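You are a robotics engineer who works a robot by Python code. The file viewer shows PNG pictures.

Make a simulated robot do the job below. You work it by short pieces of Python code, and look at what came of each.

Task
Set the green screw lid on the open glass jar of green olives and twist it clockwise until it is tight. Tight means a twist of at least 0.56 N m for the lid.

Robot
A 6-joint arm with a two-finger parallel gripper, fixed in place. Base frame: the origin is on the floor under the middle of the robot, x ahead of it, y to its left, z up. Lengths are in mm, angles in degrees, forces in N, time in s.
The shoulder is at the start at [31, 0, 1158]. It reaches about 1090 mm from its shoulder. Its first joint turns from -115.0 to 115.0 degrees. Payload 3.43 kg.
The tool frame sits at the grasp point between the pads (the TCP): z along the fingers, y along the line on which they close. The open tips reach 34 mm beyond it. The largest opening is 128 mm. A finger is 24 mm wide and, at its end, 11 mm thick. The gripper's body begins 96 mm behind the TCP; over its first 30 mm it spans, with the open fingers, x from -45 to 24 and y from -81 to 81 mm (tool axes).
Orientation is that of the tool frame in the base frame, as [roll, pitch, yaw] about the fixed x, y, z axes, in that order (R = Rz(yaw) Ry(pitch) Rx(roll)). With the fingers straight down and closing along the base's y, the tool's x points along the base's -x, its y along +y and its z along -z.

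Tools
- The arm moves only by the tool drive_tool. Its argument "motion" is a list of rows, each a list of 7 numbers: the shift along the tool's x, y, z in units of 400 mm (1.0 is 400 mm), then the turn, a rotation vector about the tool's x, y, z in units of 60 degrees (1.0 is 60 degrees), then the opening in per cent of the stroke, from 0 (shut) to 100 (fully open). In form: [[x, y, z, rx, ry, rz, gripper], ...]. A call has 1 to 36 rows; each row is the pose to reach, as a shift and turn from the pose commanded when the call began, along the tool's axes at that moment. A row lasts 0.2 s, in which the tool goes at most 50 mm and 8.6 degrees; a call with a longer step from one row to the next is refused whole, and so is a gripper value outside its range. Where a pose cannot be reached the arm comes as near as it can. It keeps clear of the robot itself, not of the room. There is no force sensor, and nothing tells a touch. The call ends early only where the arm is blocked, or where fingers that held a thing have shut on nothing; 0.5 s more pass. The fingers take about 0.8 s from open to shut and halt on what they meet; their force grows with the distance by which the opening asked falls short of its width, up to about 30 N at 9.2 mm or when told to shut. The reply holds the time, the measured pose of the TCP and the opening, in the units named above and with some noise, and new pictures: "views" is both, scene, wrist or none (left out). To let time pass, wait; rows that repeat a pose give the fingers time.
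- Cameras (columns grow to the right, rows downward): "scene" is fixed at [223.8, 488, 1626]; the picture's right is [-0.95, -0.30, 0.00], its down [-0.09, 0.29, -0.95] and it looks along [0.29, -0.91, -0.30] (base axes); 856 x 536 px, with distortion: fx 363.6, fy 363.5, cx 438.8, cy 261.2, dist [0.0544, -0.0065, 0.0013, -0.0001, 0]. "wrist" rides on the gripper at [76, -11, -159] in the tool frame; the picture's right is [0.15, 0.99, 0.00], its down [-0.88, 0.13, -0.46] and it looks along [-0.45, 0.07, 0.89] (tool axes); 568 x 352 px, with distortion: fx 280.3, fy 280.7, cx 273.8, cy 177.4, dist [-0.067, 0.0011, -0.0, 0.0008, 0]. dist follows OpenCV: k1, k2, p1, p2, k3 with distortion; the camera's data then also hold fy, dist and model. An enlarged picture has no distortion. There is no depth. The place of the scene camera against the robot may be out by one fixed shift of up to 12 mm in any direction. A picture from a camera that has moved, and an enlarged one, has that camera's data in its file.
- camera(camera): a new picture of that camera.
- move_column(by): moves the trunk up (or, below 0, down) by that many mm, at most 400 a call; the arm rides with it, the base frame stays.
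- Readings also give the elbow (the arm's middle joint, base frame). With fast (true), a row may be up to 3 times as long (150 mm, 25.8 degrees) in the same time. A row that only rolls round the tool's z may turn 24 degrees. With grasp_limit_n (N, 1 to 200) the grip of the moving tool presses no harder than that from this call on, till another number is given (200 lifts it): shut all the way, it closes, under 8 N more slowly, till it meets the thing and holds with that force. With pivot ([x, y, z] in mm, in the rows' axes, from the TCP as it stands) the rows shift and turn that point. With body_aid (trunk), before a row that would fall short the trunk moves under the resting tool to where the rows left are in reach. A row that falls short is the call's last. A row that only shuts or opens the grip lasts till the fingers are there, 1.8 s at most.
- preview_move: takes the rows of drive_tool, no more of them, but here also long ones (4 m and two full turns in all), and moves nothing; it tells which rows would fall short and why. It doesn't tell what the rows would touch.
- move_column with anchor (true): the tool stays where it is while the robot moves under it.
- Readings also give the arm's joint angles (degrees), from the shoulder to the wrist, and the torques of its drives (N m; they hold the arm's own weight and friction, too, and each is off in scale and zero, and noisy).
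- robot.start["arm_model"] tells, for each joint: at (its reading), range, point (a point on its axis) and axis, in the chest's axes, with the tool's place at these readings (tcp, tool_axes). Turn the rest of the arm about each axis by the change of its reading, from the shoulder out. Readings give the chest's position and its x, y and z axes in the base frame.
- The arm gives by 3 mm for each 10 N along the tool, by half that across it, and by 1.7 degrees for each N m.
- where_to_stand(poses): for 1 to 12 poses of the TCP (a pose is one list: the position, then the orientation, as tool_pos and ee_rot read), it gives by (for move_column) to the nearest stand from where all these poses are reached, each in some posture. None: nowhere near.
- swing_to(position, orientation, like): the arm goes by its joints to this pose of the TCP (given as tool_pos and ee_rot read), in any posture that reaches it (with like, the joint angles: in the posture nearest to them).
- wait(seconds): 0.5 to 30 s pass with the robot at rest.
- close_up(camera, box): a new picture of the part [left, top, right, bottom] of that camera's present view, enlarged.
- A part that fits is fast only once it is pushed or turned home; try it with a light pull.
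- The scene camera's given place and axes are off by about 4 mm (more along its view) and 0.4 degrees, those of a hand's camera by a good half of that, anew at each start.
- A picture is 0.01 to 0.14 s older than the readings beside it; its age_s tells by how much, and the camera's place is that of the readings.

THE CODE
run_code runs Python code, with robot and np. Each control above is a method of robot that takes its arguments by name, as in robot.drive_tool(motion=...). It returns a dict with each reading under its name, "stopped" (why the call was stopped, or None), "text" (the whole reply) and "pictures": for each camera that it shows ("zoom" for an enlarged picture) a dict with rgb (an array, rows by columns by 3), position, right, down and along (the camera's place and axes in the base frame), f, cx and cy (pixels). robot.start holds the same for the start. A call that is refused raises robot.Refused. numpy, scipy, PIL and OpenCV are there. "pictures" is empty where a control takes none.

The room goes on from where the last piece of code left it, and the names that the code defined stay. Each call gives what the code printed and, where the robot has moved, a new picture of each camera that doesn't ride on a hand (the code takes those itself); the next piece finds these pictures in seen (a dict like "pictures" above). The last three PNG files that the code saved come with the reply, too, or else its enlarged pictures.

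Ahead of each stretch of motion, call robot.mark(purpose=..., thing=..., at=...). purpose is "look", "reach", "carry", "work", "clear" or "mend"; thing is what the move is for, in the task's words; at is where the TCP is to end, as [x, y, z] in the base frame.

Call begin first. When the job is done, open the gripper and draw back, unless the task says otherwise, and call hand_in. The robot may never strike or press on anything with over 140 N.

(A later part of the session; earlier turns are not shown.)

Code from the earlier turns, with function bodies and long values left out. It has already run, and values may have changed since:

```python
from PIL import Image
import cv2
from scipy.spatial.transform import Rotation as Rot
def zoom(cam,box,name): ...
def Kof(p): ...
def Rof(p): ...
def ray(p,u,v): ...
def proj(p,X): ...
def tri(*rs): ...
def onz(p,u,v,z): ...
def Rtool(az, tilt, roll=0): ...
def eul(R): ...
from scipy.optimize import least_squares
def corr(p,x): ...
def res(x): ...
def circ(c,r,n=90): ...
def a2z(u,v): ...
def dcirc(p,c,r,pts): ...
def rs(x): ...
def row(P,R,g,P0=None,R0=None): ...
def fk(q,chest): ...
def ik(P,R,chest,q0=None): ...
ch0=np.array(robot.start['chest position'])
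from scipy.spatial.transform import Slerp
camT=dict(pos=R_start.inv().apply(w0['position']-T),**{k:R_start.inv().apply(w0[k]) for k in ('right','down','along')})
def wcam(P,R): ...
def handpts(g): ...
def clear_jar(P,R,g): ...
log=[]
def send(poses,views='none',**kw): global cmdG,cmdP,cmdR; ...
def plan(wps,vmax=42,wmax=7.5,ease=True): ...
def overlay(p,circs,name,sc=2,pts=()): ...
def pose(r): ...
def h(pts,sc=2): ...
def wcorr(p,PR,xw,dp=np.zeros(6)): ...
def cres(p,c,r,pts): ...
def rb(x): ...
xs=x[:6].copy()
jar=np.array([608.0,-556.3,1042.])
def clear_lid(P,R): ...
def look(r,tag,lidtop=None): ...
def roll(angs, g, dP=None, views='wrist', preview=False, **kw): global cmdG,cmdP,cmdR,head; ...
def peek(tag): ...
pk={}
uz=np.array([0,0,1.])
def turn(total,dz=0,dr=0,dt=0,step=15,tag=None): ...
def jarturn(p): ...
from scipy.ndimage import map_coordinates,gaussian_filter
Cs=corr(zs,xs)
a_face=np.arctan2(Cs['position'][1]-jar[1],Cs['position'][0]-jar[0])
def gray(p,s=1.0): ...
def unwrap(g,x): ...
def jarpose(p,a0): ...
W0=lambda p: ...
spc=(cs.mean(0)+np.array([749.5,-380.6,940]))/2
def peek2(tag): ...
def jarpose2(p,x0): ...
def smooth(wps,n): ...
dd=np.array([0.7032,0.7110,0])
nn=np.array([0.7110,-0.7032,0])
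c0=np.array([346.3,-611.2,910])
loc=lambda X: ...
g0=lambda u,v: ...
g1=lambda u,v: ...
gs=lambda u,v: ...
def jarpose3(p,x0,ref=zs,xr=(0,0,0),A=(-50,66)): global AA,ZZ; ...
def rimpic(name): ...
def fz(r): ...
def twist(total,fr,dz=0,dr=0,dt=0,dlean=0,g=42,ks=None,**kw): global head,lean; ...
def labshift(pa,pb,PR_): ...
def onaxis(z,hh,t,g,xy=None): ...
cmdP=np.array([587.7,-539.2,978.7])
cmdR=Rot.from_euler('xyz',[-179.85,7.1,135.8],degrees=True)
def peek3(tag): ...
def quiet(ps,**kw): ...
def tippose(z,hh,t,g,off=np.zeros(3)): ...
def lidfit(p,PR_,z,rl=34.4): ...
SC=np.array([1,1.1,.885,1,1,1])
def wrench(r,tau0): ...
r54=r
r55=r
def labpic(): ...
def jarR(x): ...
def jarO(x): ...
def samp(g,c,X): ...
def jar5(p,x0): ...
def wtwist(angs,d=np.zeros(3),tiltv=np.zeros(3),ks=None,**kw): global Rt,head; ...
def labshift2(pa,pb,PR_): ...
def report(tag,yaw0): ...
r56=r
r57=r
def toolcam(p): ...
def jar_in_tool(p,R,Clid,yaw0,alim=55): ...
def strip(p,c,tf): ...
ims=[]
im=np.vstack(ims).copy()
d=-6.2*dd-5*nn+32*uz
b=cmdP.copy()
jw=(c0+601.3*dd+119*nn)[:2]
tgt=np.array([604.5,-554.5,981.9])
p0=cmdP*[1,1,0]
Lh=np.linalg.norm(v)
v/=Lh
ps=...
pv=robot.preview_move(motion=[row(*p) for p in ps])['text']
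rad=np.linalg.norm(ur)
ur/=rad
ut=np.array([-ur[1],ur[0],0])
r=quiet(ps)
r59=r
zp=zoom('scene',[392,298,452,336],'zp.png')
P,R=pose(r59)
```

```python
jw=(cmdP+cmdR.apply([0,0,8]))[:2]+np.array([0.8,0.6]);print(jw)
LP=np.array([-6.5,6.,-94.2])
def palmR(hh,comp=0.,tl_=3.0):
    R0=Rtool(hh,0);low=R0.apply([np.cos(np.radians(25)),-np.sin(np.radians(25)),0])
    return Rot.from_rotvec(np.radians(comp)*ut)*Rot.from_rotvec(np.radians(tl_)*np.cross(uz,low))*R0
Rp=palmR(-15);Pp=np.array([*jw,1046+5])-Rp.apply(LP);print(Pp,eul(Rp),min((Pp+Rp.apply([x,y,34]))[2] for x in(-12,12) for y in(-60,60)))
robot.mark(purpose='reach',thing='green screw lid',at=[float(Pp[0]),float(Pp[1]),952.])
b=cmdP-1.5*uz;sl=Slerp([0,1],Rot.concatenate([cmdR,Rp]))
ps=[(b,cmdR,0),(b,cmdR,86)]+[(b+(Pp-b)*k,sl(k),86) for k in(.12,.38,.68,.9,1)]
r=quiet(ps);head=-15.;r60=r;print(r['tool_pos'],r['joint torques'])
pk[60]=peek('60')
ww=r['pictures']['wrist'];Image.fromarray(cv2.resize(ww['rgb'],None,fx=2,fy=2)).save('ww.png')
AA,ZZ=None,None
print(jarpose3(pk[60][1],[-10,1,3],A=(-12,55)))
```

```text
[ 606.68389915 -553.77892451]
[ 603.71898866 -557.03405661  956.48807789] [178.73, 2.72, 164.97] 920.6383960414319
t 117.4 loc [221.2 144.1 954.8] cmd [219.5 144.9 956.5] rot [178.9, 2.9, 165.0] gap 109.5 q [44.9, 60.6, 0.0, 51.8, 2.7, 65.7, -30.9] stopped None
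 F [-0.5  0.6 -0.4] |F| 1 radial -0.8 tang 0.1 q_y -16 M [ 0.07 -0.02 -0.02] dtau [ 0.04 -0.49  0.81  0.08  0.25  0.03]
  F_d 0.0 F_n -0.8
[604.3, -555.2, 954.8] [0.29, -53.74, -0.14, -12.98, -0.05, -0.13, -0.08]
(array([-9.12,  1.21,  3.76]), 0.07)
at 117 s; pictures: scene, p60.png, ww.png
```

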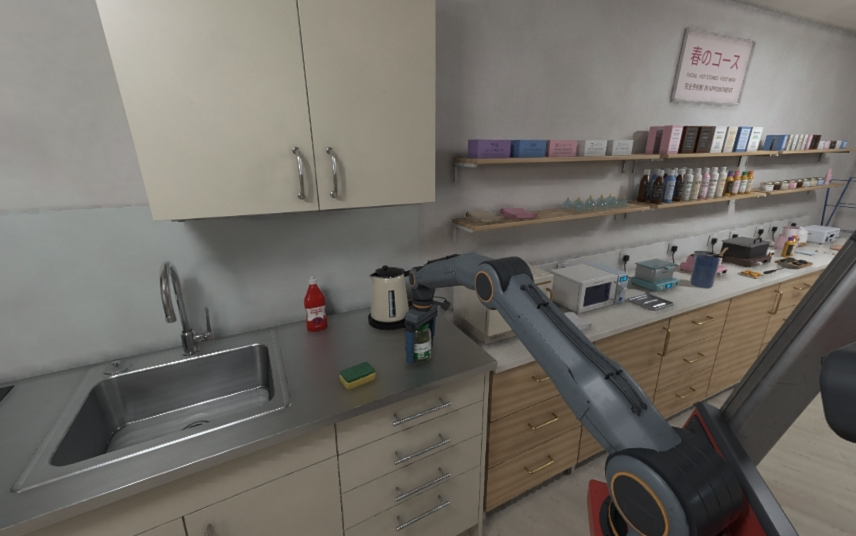

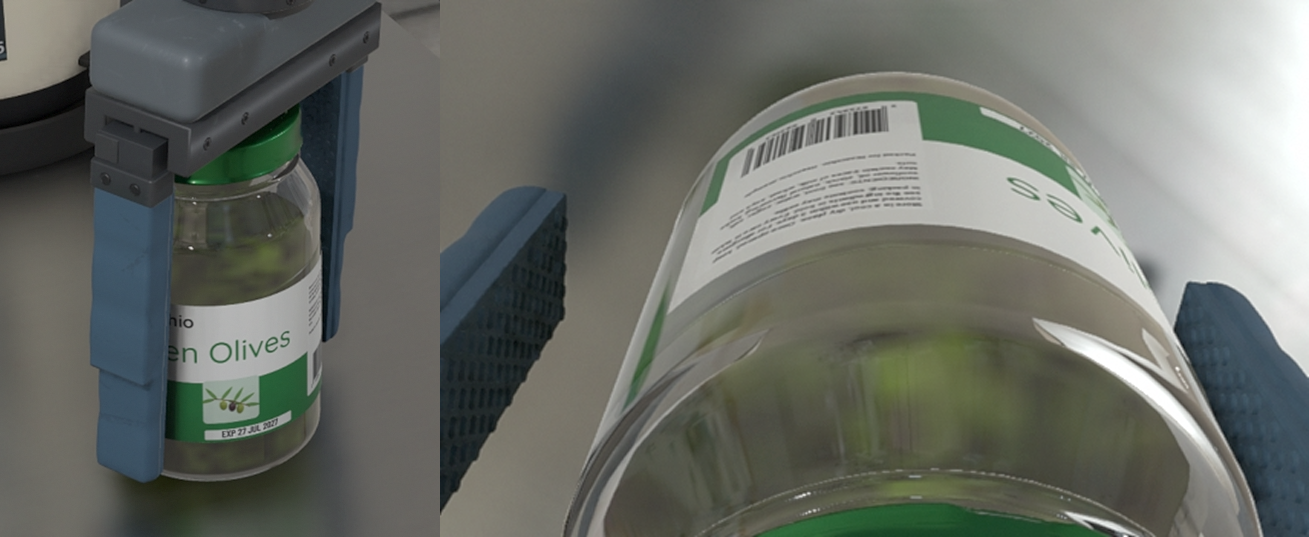

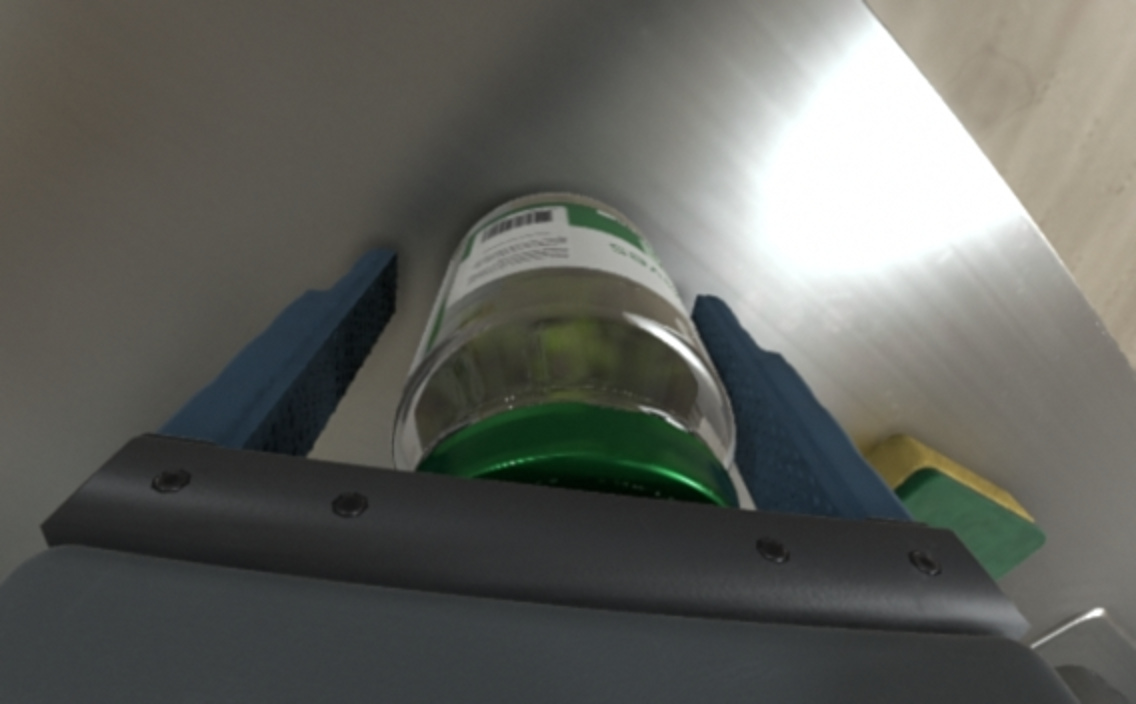

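```python
tau0=np.array([0.28,-53.9,0,-13.0,-0.05,-0.13,-0.11])
def wrench(r,tau0,cp=[23.5,-11.5,-96]):
    q=np.array(r['joint angles']);ch=np.array(r['chest position']);P,R,_=fk(q,ch);C=P+R.apply(cp)
    J=[]
    for i in (0,1,3,4,5,6):
        q2=q.copy();q2[i]+=.01;P2,R2=fk(q2,ch)[:2]
        J.append(np.r_[(P2+R2.apply(cp)-C)/1000,(R2*R.inv()).as_rotvec()]/np.radians(.01))
    J=np.array(J);dt=(np.array(r['joint torques'])-tau0)[[0,1,3,4,5,6]]/SC
    sg=np.array([.5,1,.35,.05,.05,.03])+.05*np.abs(dt)
    A=np.vstack([J/sg[:,None],np.diag([0,0,0,1/MS,1/MS,0])]);w=np.linalg.lstsq(A,np.r_[dt/sg,np.zeros(6)],rcond=None)[0]
    print(' F',w[:3].round(1),'|F| %.0f radial %.1f tang %.1f'%(np.linalg.norm(w[:3]),w[:3]@ur,w[:3]@ut),'M',w[3:].round(2),'dtau',dt.round(2));return w
MS=.05
def peek4(tag):
    a=zoom('wrist',[200,165,360,264],'tmp.png');l=zoom('wrist',[205,85,355,178],'tmp.png');b=zoom('scene',[385,310,465,370],'tmp.png')
    B=cv2.resize(b['rgb'][:537,200:560],(470,702),interpolation=cv2.INTER_CUBIC)
    im=np.hstack([B,np.vstack([l['rgb'][:351],a['rgb'][:351]])]);im=np.clip(255*(im/255.)**0.75,0,255).astype(np.uint8)
    import os;os.remove('tmp.png');Image.fromarray(cv2.resize(im,None,fx=1.3,fy=1.3,interpolation=cv2.INTER_CUBIC)).save('p%s.png'%tag);pk[tag]=(a,b,l)
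robot.mark(purpose='work',thing='green screw lid',at=[604.,-555.,952.])
b=cmdP.copy()
r=quiet([(b-z*uz,cmdR,86) for z in(2,4.5,8,11,12)]);r61=r;print(r['tool_pos'])
peek4(61);print(jarpose3(pk[61][1],[-9,1,3],A=(-12,55)))
P,R=pose(r);Lc=P+R.apply([-7,5.5,-94.2]);c=wcam(P,R);q=dict(pk[61][0]);q.update({k:c[k] for k in('right','down','along')});q['position']=P+R.apply([77.3,-10.3,-160.3])
overlay(q,[(Lc-uz,34.4),(Lc-13.7*uz,35)],'o1.png')
```

```text
t 118.5 loc [220.3 143.6 951.3] cmd [219.5 144.9 944.5] rot [179.2, 2.7, 165.1] gap 109.5 q [44.8, 60.9, 0.0, 51.9, 2.3, 65.2, -30.8] stopped None
 F [ -1.3  -0.1 -14. ] |F| 14 radial -0.9 tang -1.0 M [-0.03  0.03 -0.02] dtau [5.000e-02 1.249e+01 5.580e+00 0.000e+00 1.000e-02 4.000e-02]
  F_d -1.0 F_n -0.9
[603.3, -555.5, 951.3]
(array([-9.09,  1.19,  3.74]), 0.07)
at 119 s; pictures: scene, p61.png, o1.png
```

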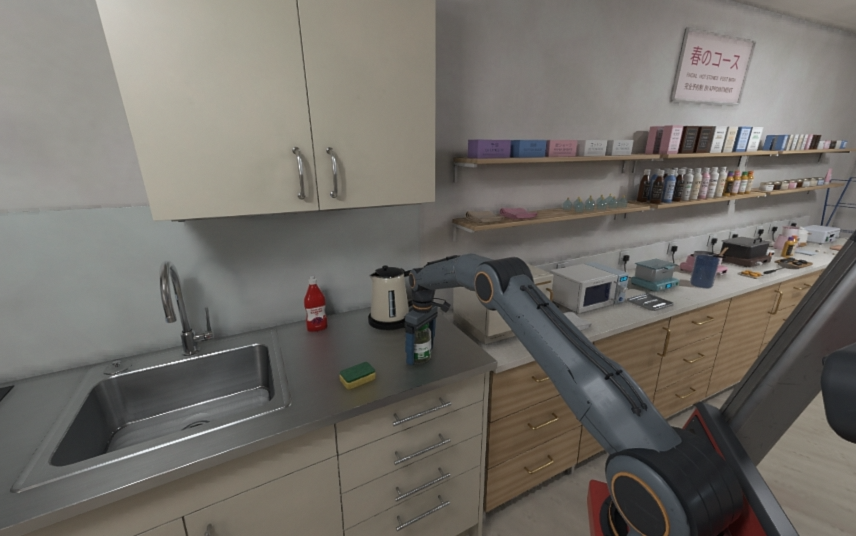

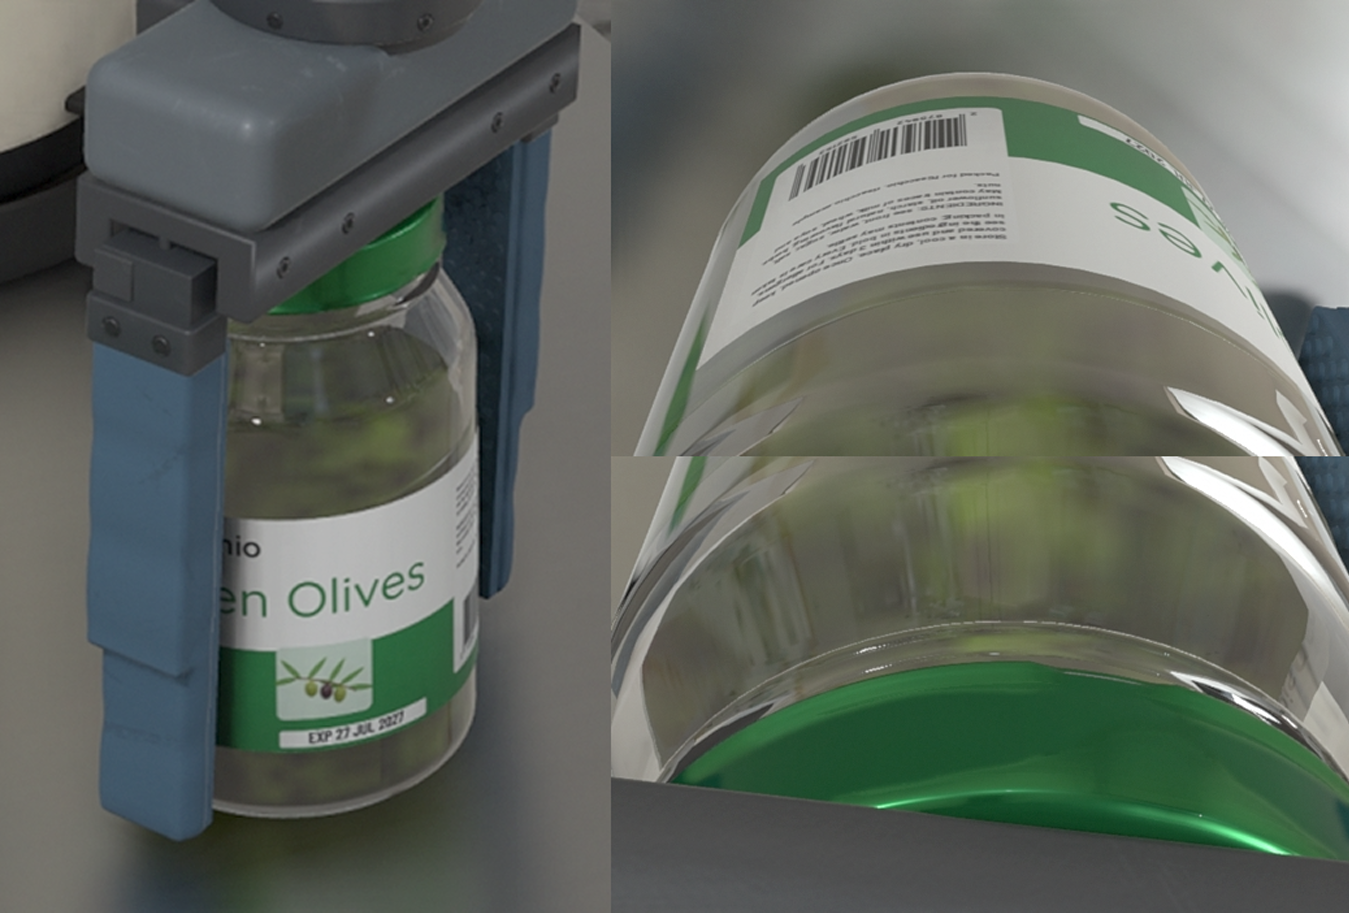

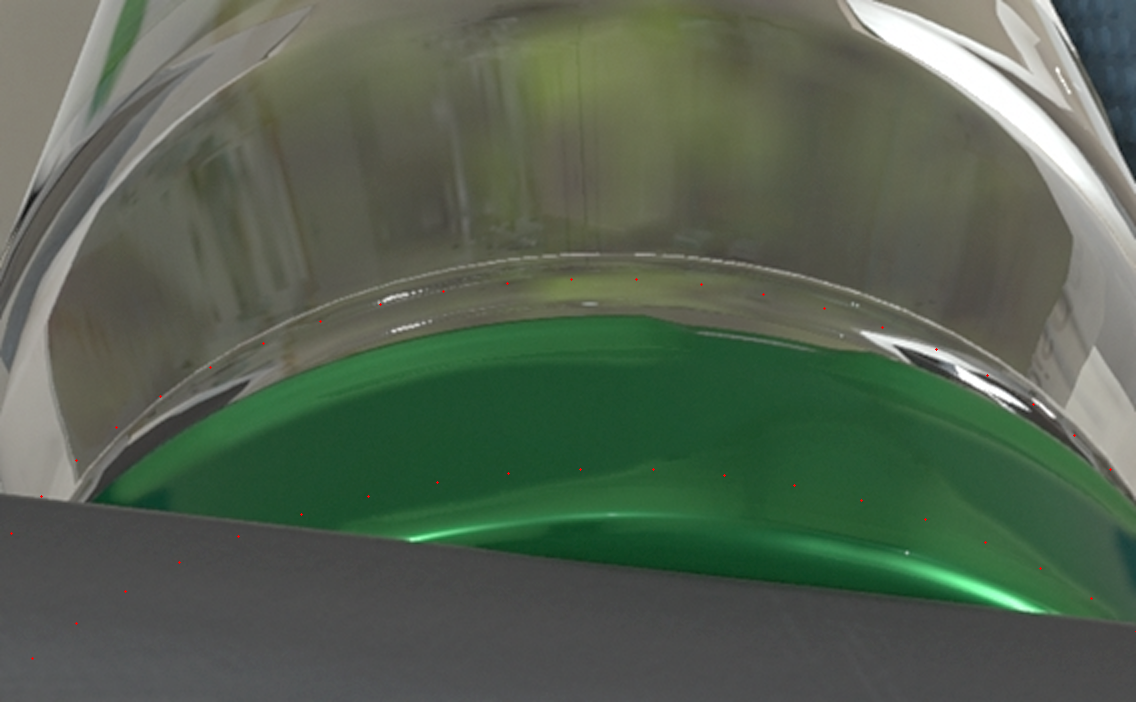

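```python
LP=np.array([-9.,6.6,-94.2]);comp=0.
def ptwist(angs,gs,d=np.zeros(3),dcomp=0.,ks=None,**kw):
    global head,comp
    C=cmdP+cmdR.apply(LP);ps=[]
    for i,(a,g) in enumerate(zip(angs,gs)):
        k=min(1,(i+1)/2) if ks is None else ks[i]
        R=palmR(head-a,comp+k*dcomp);ps.append((C+k*d-R.apply(LP),R,g/1.275))
    r=quiet(ps,**kw);head-=angs[-1];comp+=k*dcomp;return r
r=ptwist([0]*5,[109.6,109.6,104,99,99],d=-21*uz+0.6*ur,dcomp=0.6,ks=[.18,.45,.72,.92,1]);r62=r
peek4(62);j62=jarpose3(pk[62][1],[-9,1,3],A=(-12,55));print(j62)
```

```text
t 119.7 loc [219.  144.  948.9] cmd [219.5 144.5 923.5] rot [179.7, 2.8, 165.2] gap 99.8 q [44.8, 61.4, 0.0, 51.5, 2.0, 65.0, -30.7] stopped None
 F [  3.6  -6.9 -54.4] |F| 55 radial 7.4 tang -2.4 M [-0.08  0.08 -0.13] dtau [-7.100e-01  4.625e+01  2.142e+01  2.100e-01 -1.690e+00 -2.000e-02]
  F_d -2.3 F_n 7.4
(array([-9.11,  1.21,  3.72]), 0.07)
at 120 s; pictures: scene, p62.png
```

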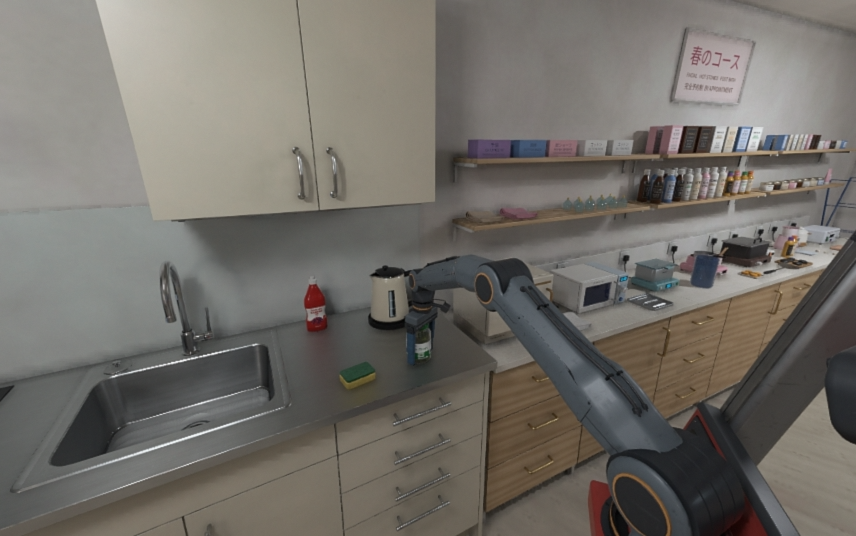

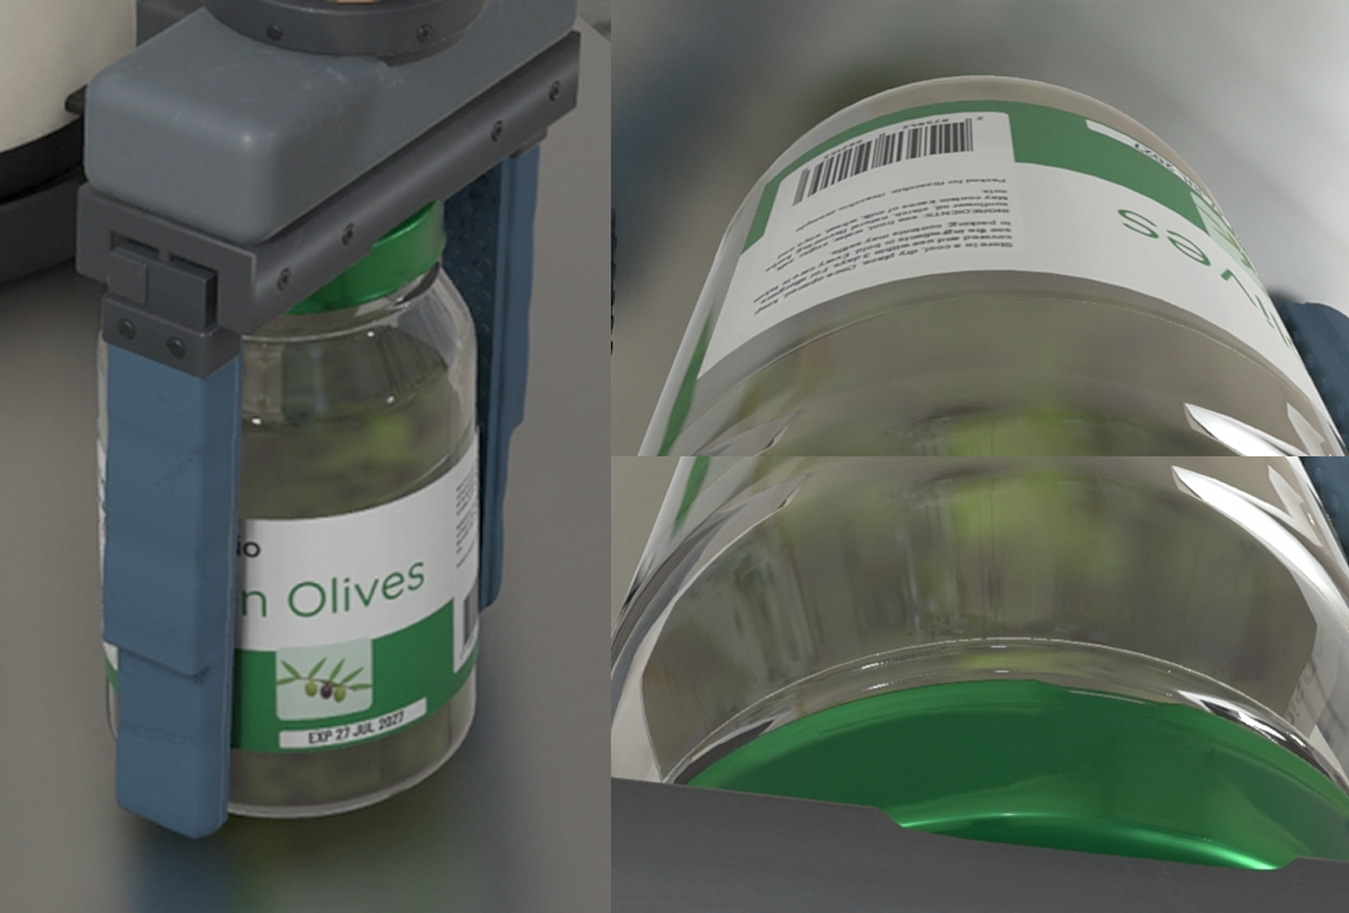

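View /tmp/p62.png

```text
The path /tmp/p62.png does not exist. Please provide a valid path.
```

```python
import os;print(os.getcwd())
peek4(63)
c=robot.camera(camera='wrist');Image.fromarray(c['pictures']['wrist']['rgb']).save('w63.png');print(c['text'])
z=zoom('scene',[345,270,505,390],'s63.png')
print(jarpose3(pk[63][1],[-9,1,3],A=(-12,55)))
print(log[-1][2]['text'])
```

```text
/workdir/runs/start0
taken
(array([-9.11,  1.21,  3.72]), 0.07)
time: 119.7
tool_pos: [602.7, -556.7, 948.9]
ee_rot: [179.7, 2.8, 165.2]
finger_gap: 99.8
joint angles: [44.8, 61.4, 0.0, 51.5, 2.0, 65.0, -30.7]
joint torques: [-0.43, -3.02, -0.07, 5.96, 0.16, -1.82, -0.13]
elbow: [306.3, -275.7, 1323.1]
joints allow a turn about the tool's z of: [200.0, -140.0]
trunk travel left (down, up): [-673.0, 117.0]
chest position: [29.2, 1.5, 1157.9]
chest axes: [[1.0, 0.0, 0.0015], [0.0, 1.0, -0.0013], [-0.0015, 0.0013, 1.0]]
at 120 s; pictures: p63.png, w63.png, s63.png
```

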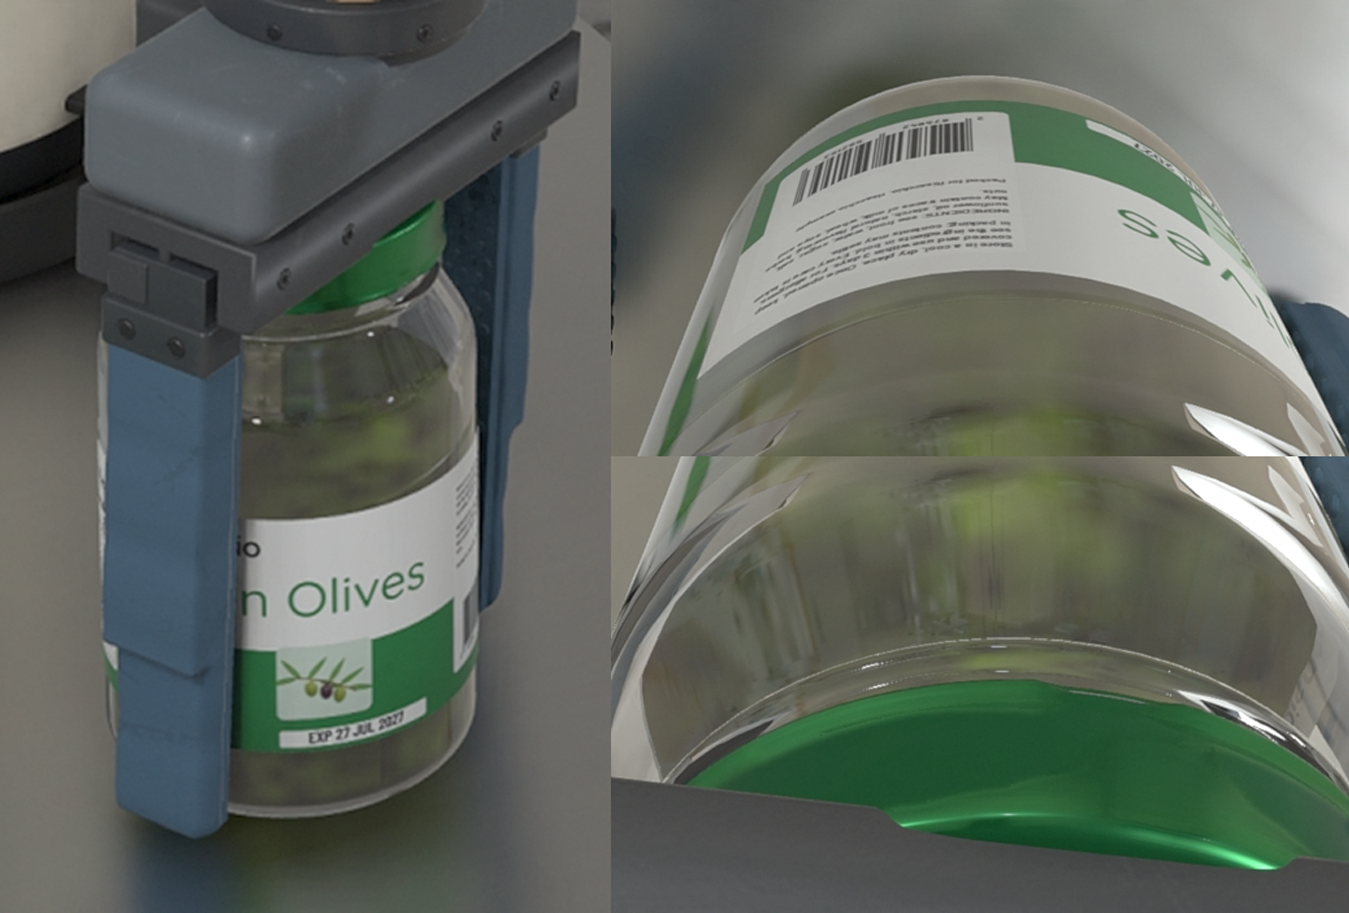

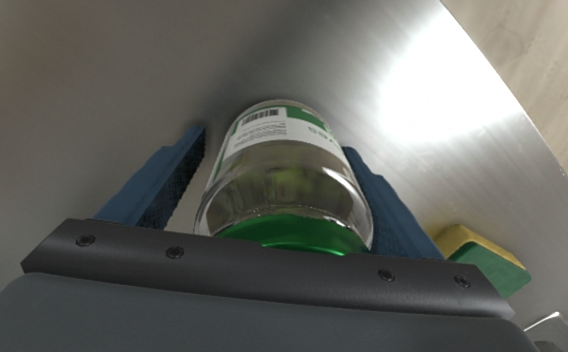

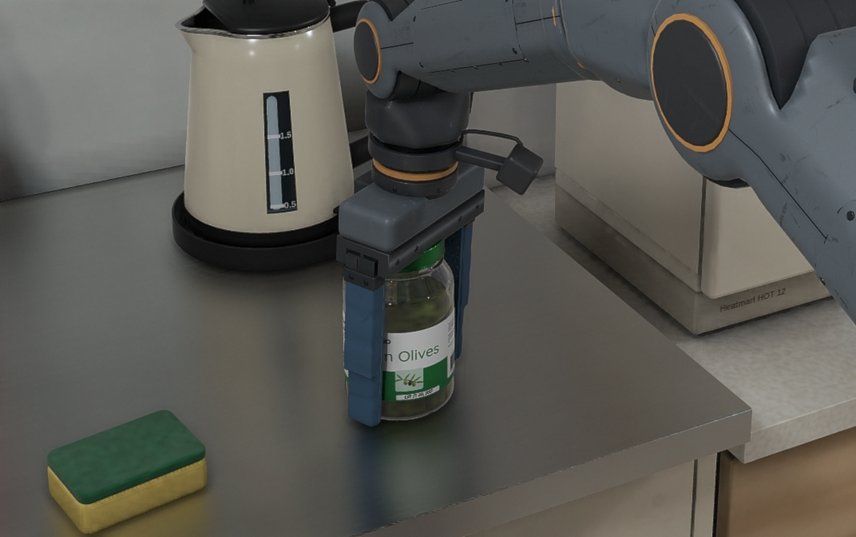

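```python
robot.mark(purpose='work',thing='green screw lid',at=[603,-557,948])
r=ptwist([0.5,2,4,6,8,10,12],[99,94,94,90,90,90,90],d=-4*uz-0.7*ur)
peek4(64);print(jarpose3(pk[64][1],[-3,1,3],A=(-5,55)))
```

```text
t 121.5 loc [219.5 144.  948.6] cmd [220.  142.6 919.5] rot [178.5, 2.7, 153.7] gap 94.3 q [44.9, 61.6, 0.0, 51.2, 2.6, 65.4, -19.6] stopped None
 F [-12.7   8.8 -50.1] |F| 52 radial -15.3 tang -2.4 M [-0.11  0.11  0.18] dtau [-2.87 56.34 23.12 -0.26  1.66  0.08]
  F_d -2.6 F_n -15.2
(array([2.44, 2.23, 1.12]), 0.04)
at 122 s; pictures: scene, p64.png
```

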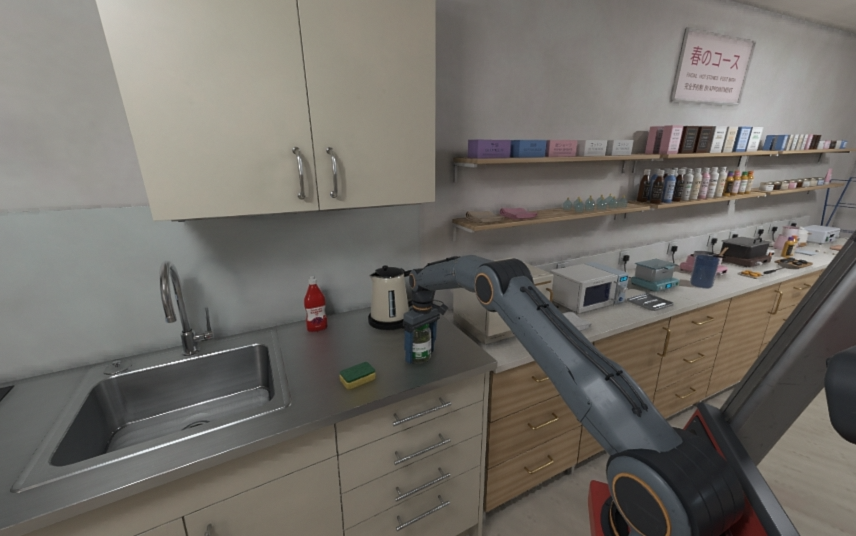

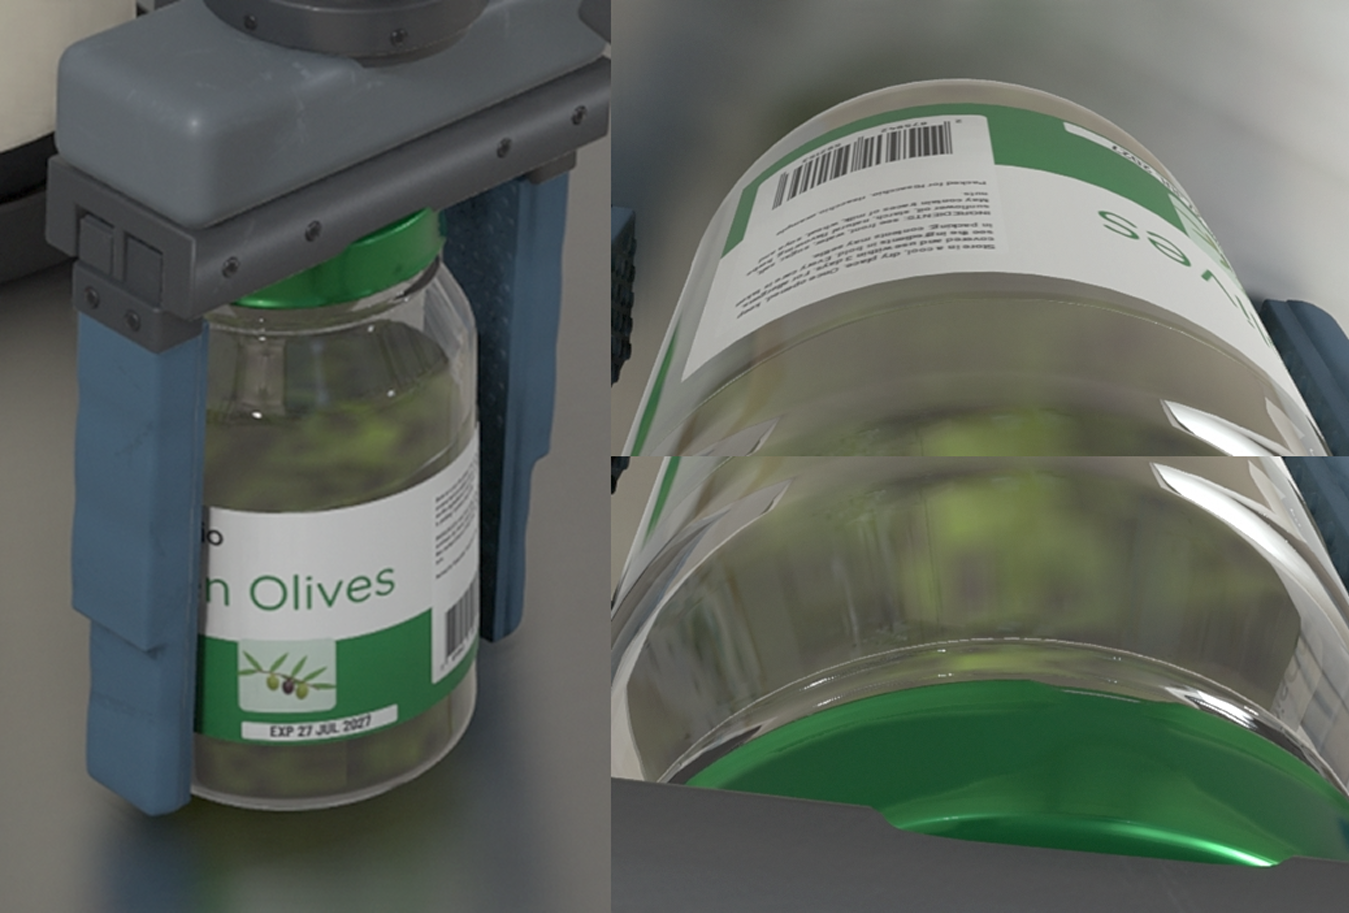

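```python
r=ptwist([0.5,2,4,6,7],[86.5]*5,d=-2*uz+0.5*ur)
peek4(65);print(jarpose3(pk[65][1],[8,2,1],A=(-12,50)))
```

```text
t 123.1 loc [220.6 143.8 947.9] cmd [220.4 142.4 917.5] rot [178.2, 2.5, 147.4] gap 90.5 q [44.8, 61.5, 0.0, 51.2, 2.5, 65.4, -13.1] stopped None
 F [ -2.1  -1.6 -67.8] |F| 68 radial -0.3 tang -2.6 M [-0.11  0.1  -0.39] dtau [-1.3  57.38 29.02  0.06 -1.04  0.41]
  F_d -2.6 F_n -0.3
(array([ 8.91,  1.68, -0.08]), 0.07)
at 123 s; pictures: scene, p65.png
```

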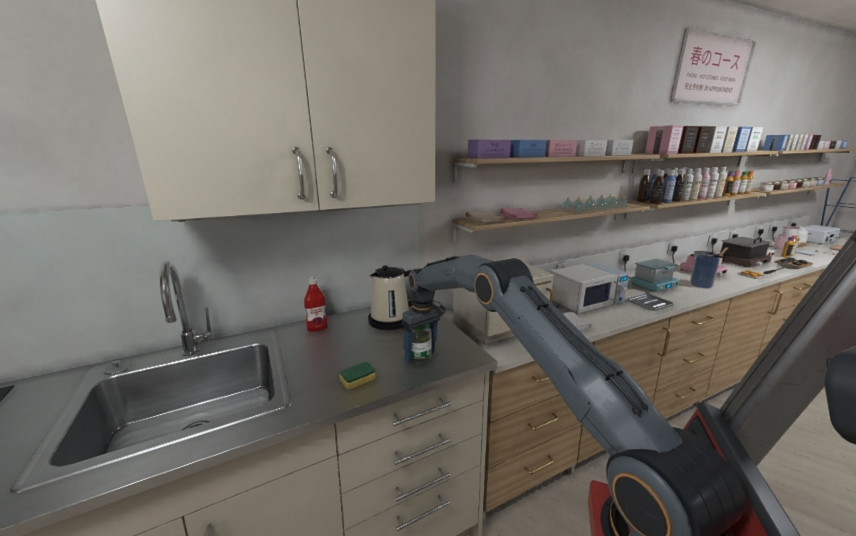

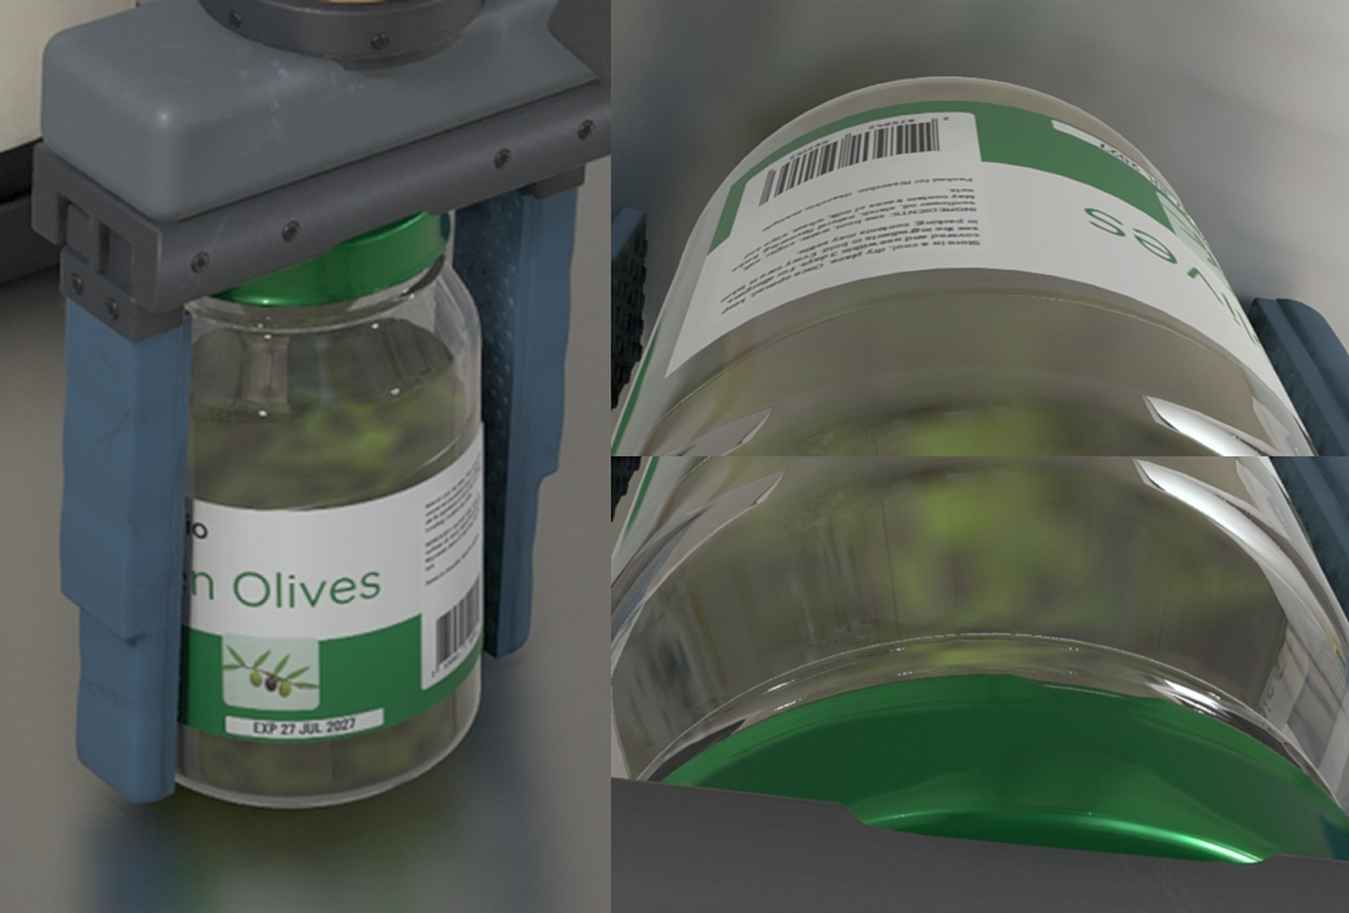

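```python
print(c.keys())
for i,(P,R,r) in enumerate(log):
    print(i,r['time'],np.round(P,1),eul(R),r['tool_pos'],r['ee_rot'],r['finger_gap'],r['joint torques'],r['stopped'] and r['stopped'][:20])
print(tau0,SC,ur,ut,dd,nn,c0)
print(robot.start['arm_model'])
```

```text
.88, -0.69, 126.0] [607.3, -555.7, 1079.0] [-179.8, 0.0, 127.0] 54.1 [-2.13, 11.71, -0.24, 11.24, 0.92, -3.17, 0.14] None
24 41.2 [ 610.8 -558.4 1047.4] [-179.88, -0.69, 126.0] [609.0, -555.1, 1079.8] [-179.8, -0.2, 126.6] 54.1 [-3.07, 8.57, -0.31, 8.92, 0.92, -4.32, 0.04] None
25 41.9 [ 606.8 -555.4 1047.4] [-179.88, -0.69, 126.0] [606.9, -555.3, 1080.1] [-179.8, 0.4, 126.5] 54.1 [-1.84, 10.54, -0.25, 13.68, 0.61, 0.46, 0.05] None
26 42.9 [ 606.7 -555.4 1039.9] [-179.83, -0.94, 126.0] [609.6, -556.7, 1079.4] [179.9, 0.1, 126.6] 54.1 [0.95, -45.88, -0.19, -10.77, -0.15, -0.88, -0.02] stopped in row 2: th
27 45.3 [ 607.9 -555.1 1067.5] [180.0, 0.0, 126.6] [606.3, -555.8, 1067.3] [-180.0, 0.1, 126.6] 84.2 [0.67, -53.43, -0.27, -13.64, -0.12, 0.12, -0.16] None
28 46.4 [ 607.9 -555.1 1067.5] [180.0, 0.0, 126.6] [606.4, -555.8, 1067.3] [-180.0, 0.1, 126.6] 70.3 [0.97, -53.27, -0.34, -13.37, -0.23, -0.05, -0.14] None
29 47.5 [ 607.9 -555.1 1079.5] [180.0, 0.0, 126.6] [607.1, -555.7, 1078.0] [-180.0, 0.1, 126.6] 70.3 [-0.16, -60.82, -0.35, -16.98, -0.1, 0.04, -0.09] None
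30 49.0 [ 748.5 -381.2 1110. ] [-180.0, 0.0, 158.0] [684.1, -459.9, 1115.5] [-179.7, -0.1, 144.8] 0.0 [-0.33, -51.99, -0.17, -13.46, 0.01, 0.12, -0.08] stopped in row 6: th
31 51.1 [ 610.9 -551.9 1090. ] [-180.0, 0.0, 136.0] [609.0, -552.1, 1090.4] [180.0, -0.1, 136.3] 105.9 [-0.39, -53.7, -0.15, -13.59, -0.15, -0.1, -0.09] None
32 52.6 [ 610.3 -552.5  980. ] [-180.0, 0.0, 136.0] [608.5, -552.9, 981.7] [180.0, -0.1, 136.3] 105.9 [0.44, -54.97, -0.25, -13.18, -0.05, -0.09, -0.12] None
33 53.9 [ 610.3 -552.5  980. ] [-180.0, 0.0, 136.0] [609.2, -553.4, 983.0] [-179.9, -0.1, 136.3] 81.7 [0.99, -53.34, -0.18, -13.46, -0.16, 0.0, -0.14] None
34 56.2 [ 649.8 -502.5 1000.5] [-180.0, 0.0, 142.0] [650.5, -503.0, 997.6] [179.7, 0.1, 141.7] 81.7 [0.93, -64.34, -0.23, -17.4, 0.03, -0.07, -0.13] None
35 59.5 [ 747.9 -382.  1023.5] [-180.0, 0.0, 158.0] [749.7, -382.6, 1023.3] [179.6, 0.1, 157.9] 81.7 [0.37, -64.45, -0.22, -17.49, -0.13, -0.07, -0.1] None
36 60.4 [ 745.9 -380.5 1010.5] [-180.0, 0.0, 158.0] [747.9, -380.6, 1012.3] [-180.0, 0.0, 157.9] 81.7 [0.63, -55.82, -0.15, -13.79, -0.16, 0.32, -0.11] None
37 61.7 [ 746.1 -380.6 1002. ] [-180.0, 0.0, 154.0] [748.1, -381.3, 1007.5] [180.0, 0.0, 154.1] 81.6 [0.64, -46.15, -0.12, -9.61, -0.14, -0.08, -0.03] None
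38 63.7 [ 743.8 -385.  1002. ] [-180.0, 0.0, 154.0] [746.7, -383.5, 1007.9] [179.5, 0.2, 154.1] 81.6 [2.99, -44.6, -0.37, -9.43, -0.92, 0.19, -0.04] None
39 66.3 [ 746.1 -380.6  995. ] [180.0, 0.0, 134.0] [747.4, -381.1, 1004.8] [180.0, 0.6, 134.2] 81.6 [0.02, -37.98, -0.23, -6.71, -0.02, 0.19, 0.06] None
40 67.4 [ 746.1 -380.6  995. ] [-180.0, 0.0, 114.0] [747.8, -381.3, 1004.9] [179.9, 0.2, 114.4] 81.6 [0.17, -39.57, -0.27, -6.32, 0.02, 0.1, 0.01] None
41 72.5 [ 586.5 -536.   981.5] [180.0, 0.0, 174.0] [588.3, -535.5, 981.9] [-179.8, 0.4, 173.8] 81.6 [-1.96, -52.94, -0.42, -13.68, 0.13, 0.33, -0.1] None
42 75.9 [ 586.5 -536.  1087.5] [-180.0, 0.0, 154.0] [587.2, -535.6, 1085.9] [179.9, 0.0, 153.6] 53.5 [0.15, -50.72, -0.38, -13.44, -0.13, 0.0, -0.14] None
43 77.8 [ 585.8 -536.8 1049.5] [179.75, -0.76, 154.0] [588.2, -534.7, 1080.1] [179.8, -0.2, 153.6] 53.5 [1.77, 12.89, 0.16, 12.28, -0.61, -3.31, -0.11] None
44 78.3 [ 584.1 -534.3 1046.5] [179.75, -0.76, 154.0] [587.8, -534.3, 1080.0] [179.9, 0.1, 153.5] 53.5 [0.01, 20.5, -0.17, 17.31, -0.21, -0.68, -0.14] None
45 79.0 [ 584.1 -534.3 1046.5] [-179.92, -0.8, 130.5] [590.1, -537.4, 1080.6] [180.0, 0.2, 151.9] 53.5 [0.52, -44.56, -0.09, -9.56, -0.07, -0.14, -0.17] stopped in row 1: th
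46 79.9 [ 588.4 -534.9 1086.1] [-180.0, 0.0, 152.2] [588.9, -533.2, 1083.0] [179.9, 0.1, 151.9] 53.5 [0.28, -51.4, -0.32, -13.05, -0.09, -0.07, -0.08] None
47 81.4 [ 585.3 -532.9 1052. ] [179.78, -0.77, 152.2] [586.1, -533.8, 1081.1] [-179.9, 0.7, 152.0] 53.5 [-0.5, 9.43, -0.27, 14.62, -0.2, 2.17, -0.05] None
48 82.2 [ 586.2 -533.8 1051. ] [-179.9, -0.79, 128.7] [585.8, -533.4, 1081.1] [180.0, 0.2, 129.5] 53.5 [0.65, 11.73, -0.43, 13.26, 0.42, -0.45, 0.24] None
49 83.6 [ 586.  -533.6 1038.5] [-179.12, -0.74, 85.99] [586.0, -536.5, 1081.6] [179.9, 0.3, 93.1] 53.5 [0.63, -43.07, -0.17, -9.81, -0.03, -0.84, -0.01] stopped in row 1: th
50 86.5 [ 585.6 -537.4  981.9] [-180.0, 7.0, 136.0] [588.0, -539.4, 978.4] [-179.7, 7.1, 135.7] 106.4 [0.48, -49.17, -0.34, -12.39, -0.17, -0.22, -0.12] None
51 87.8 [ 585.  -538.   981.9] [-180.0, 7.0, 136.0] [584.7, -536.0, 982.8] [-179.7, 7.1, 136.2] 83.4 [0.09, -49.66, -0.28, -12.86, -0.02, -0.07, -0.05] None
52 94.2 [ 845.1 -271.9  995. ] [-180.0, 7.0, 162.0] [843.2, -270.9, 994.5] [179.9, 6.9, 162.1] 83.4 [0.46, -66.17, -0.24, -17.59, -0.03, -0.56, -0.11] None
53 95.8 [ 857. -264.  982.] [-180.0, 7.0, 162.0] [856.2, -262.5, 983.5] [-180.0, 6.9, 162.1] 83.4 [-4.44, -59.45, -0.42, -14.37, 0.91, -1.05, -0.14] None
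54 96.3 [ 858.8 -262.2  981.3] [-180.0, 7.0, 162.0] [856.4, -262.8, 984.8] [-179.9, 6.8, 162.2] 83.5 [-5.59, -57.25, -0.35, -14.33, 1.24, -0.99, -0.09] None
55 99.9 [ 852.  -264.2 1089.6] [-180.0, 16.0, 155.0] [851.8, -262.4, 1088.7] [-179.8, 16.2, 155.1] 53.7 [0.2, -52.91, -0.3, -13.95, -0.16, -0.36, -0.1] None
56 101.1 [ 853.6 -266.3 1067.6] [-180.0, 16.0, 155.0] [849.9, -265.6, 1082.3] [-179.9, 16.7, 155.2] 53.4 [-2.08, -23.82, -0.19, -2.1, 0.77, 0.05, -0.12] None
57 102.3 [ 858.3 -264.7 1050.6] [-180.0, 16.0, 155.0] [852.6, -264.5, 1083.3] [-179.5, 16.8, 155.5] 53.4 [-7.59, 9.32, -0.28, 12.02, 2.44, 0.19, -0.03] None
58 103.6 [ 858.5 -264.3 1050. ] [178.67, 16.21, 144.63] [852.5, -265.1, 1083.7] [179.4, 17.4, 146.0] 53.9 [-8.77, 10.53, -0.2, 12.54, 3.26, 0.8, 0.36] None
59 104.2 [ 859.4 -263.5 1050.1] [178.7, 15.64, 119.15] [851.9, -263.0, 1081.4] [179.7, 17.1, 119.9] 54.0 [-10.05, 6.79, -0.05, 11.33, 5.32, -0.53, 0.24] None
60 107.6 [ 852.7 -266.5  981.9] [-180.0, 10.0, 140.0] [851.7, -266.9, 981.7] [-179.9, 10.2, 140.3] 106.3 [0.3, -56.71, -0.14, -13.35, -0.16, -0.29, -0.08] None
61 109.3 [ 852.7 -266.5  981.9] [-180.0, 10.0, 140.0] [851.9, -266.6, 981.7] [-179.9, 10.2, 140.3] 81.6 [0.46, -52.53, -0.27, -13.04, -0.4, -0.27, -0.1] None
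62 115.1 [ 604.5 -554.5  981.9] [-180.0, 10.0, -175.0] [605.6, -552.9, 980.7] [-179.9, 10.1, -175.0] 81.6 [0.61, -59.62, -0.15, -16.16, 0.34, -0.56, -0.1] None
63 117.4 [ 603.7 -557.   956.5] [178.73, 2.72, 164.97] [604.3, -555.2, 954.8] [178.9, 2.9, 165.0] 109.5 [0.29, -53.74, -0.14, -12.98, -0.05, -0.13, -0.08] None
64 118.5 [ 603.7 -557.   944.5] [178.73, 2.72, 164.97] [603.3, -555.5, 951.3] [179.2, 2.7, 165.1] 109.5 [0.33, -40.16, -0.15, -8.06, -0.05, -0.12, -0.07] None
65 119.7 [ 603.4 -556.8  923.5] [178.44, 2.19, 164.96] [602.7, -556.7, 948.9] [179.7, 2.8, 165.2] 99.8 [-0.43, -3.02, -0.07, 5.96, 0.16, -1.82, -0.13] None
66 121.5 [ 602.4 -555.1  919.5] [178.56, 2.14, 152.96] [603.1, -556.4, 948.6] [178.5, 2.7, 153.7] 94.3 [-2.59, 8.07, -0.23, 7.46, -0.31, 1.53, -0.03] None
67 123.1 [ 602.6 -554.6  917.5] [178.63, 2.13, 145.97] [603.7, -555.5, 947.9] [178.2, 2.5, 147.4] 90.5 [-1.02, 9.22, -0.3, 12.68, 0.01, -1.17, 0.3] None
[ 2.80e-01 -5.39e+01  0.00e+00 -1.30e+01 -5.00e-02 -1.30e-01 -1.10e-01] [1.    1.1   0.885 1.    1.    1.   ] [ 0.71954197 -0.69444896  0.        ] [0.69444896 0.71954197 0.        ] [0.7032 0.711  0.    ] [ 0.711  -0.7032  0.    ] [ 346.3 -611.2  910. ]
{'at': [39.88, 11.39, 0.0, 89.32, 0.0, 79.29, -39.88], 'range': [[-112.0, 112.0], [-18.0, 155.0], [0.0, 0.0], [2.0, 147.0], [-164.0, 164.0], [-115.0, 115.0], [-172.0, 172.0]], 'point': [[0.0, 0.1, -99.9], [0.0, 0.1, 0.1], [19.1, -15.9, 123.6], [94.5, -78.9, 403.7], [201.7, -168.5, 419.1], [417.1, -348.4, 366.0], [417.1, -348.4, 296.0]], 'axis': [[0.0, 0.0, -1.0], [0.6412, 0.7674, 0.0], [0.0, 0.0, 0.0], [0.6412, 0.7674, 0.0], [0.754, -0.63, -0.1858], [0.6412, 0.7674, -0.0001], [0.0, -0.0001, -1.0]], 'slides': [False, False, False, False, False, False, False], 'tcp': [417.1, -348.4, 115.0], 'tool_axes':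 [[-1.0, 0.0, 0.0], [0.0, 1.0, -0.0001], [0.0, -0.0001, -1.0]]}
at 123 s; pictures: none, as the robot has not moved
```

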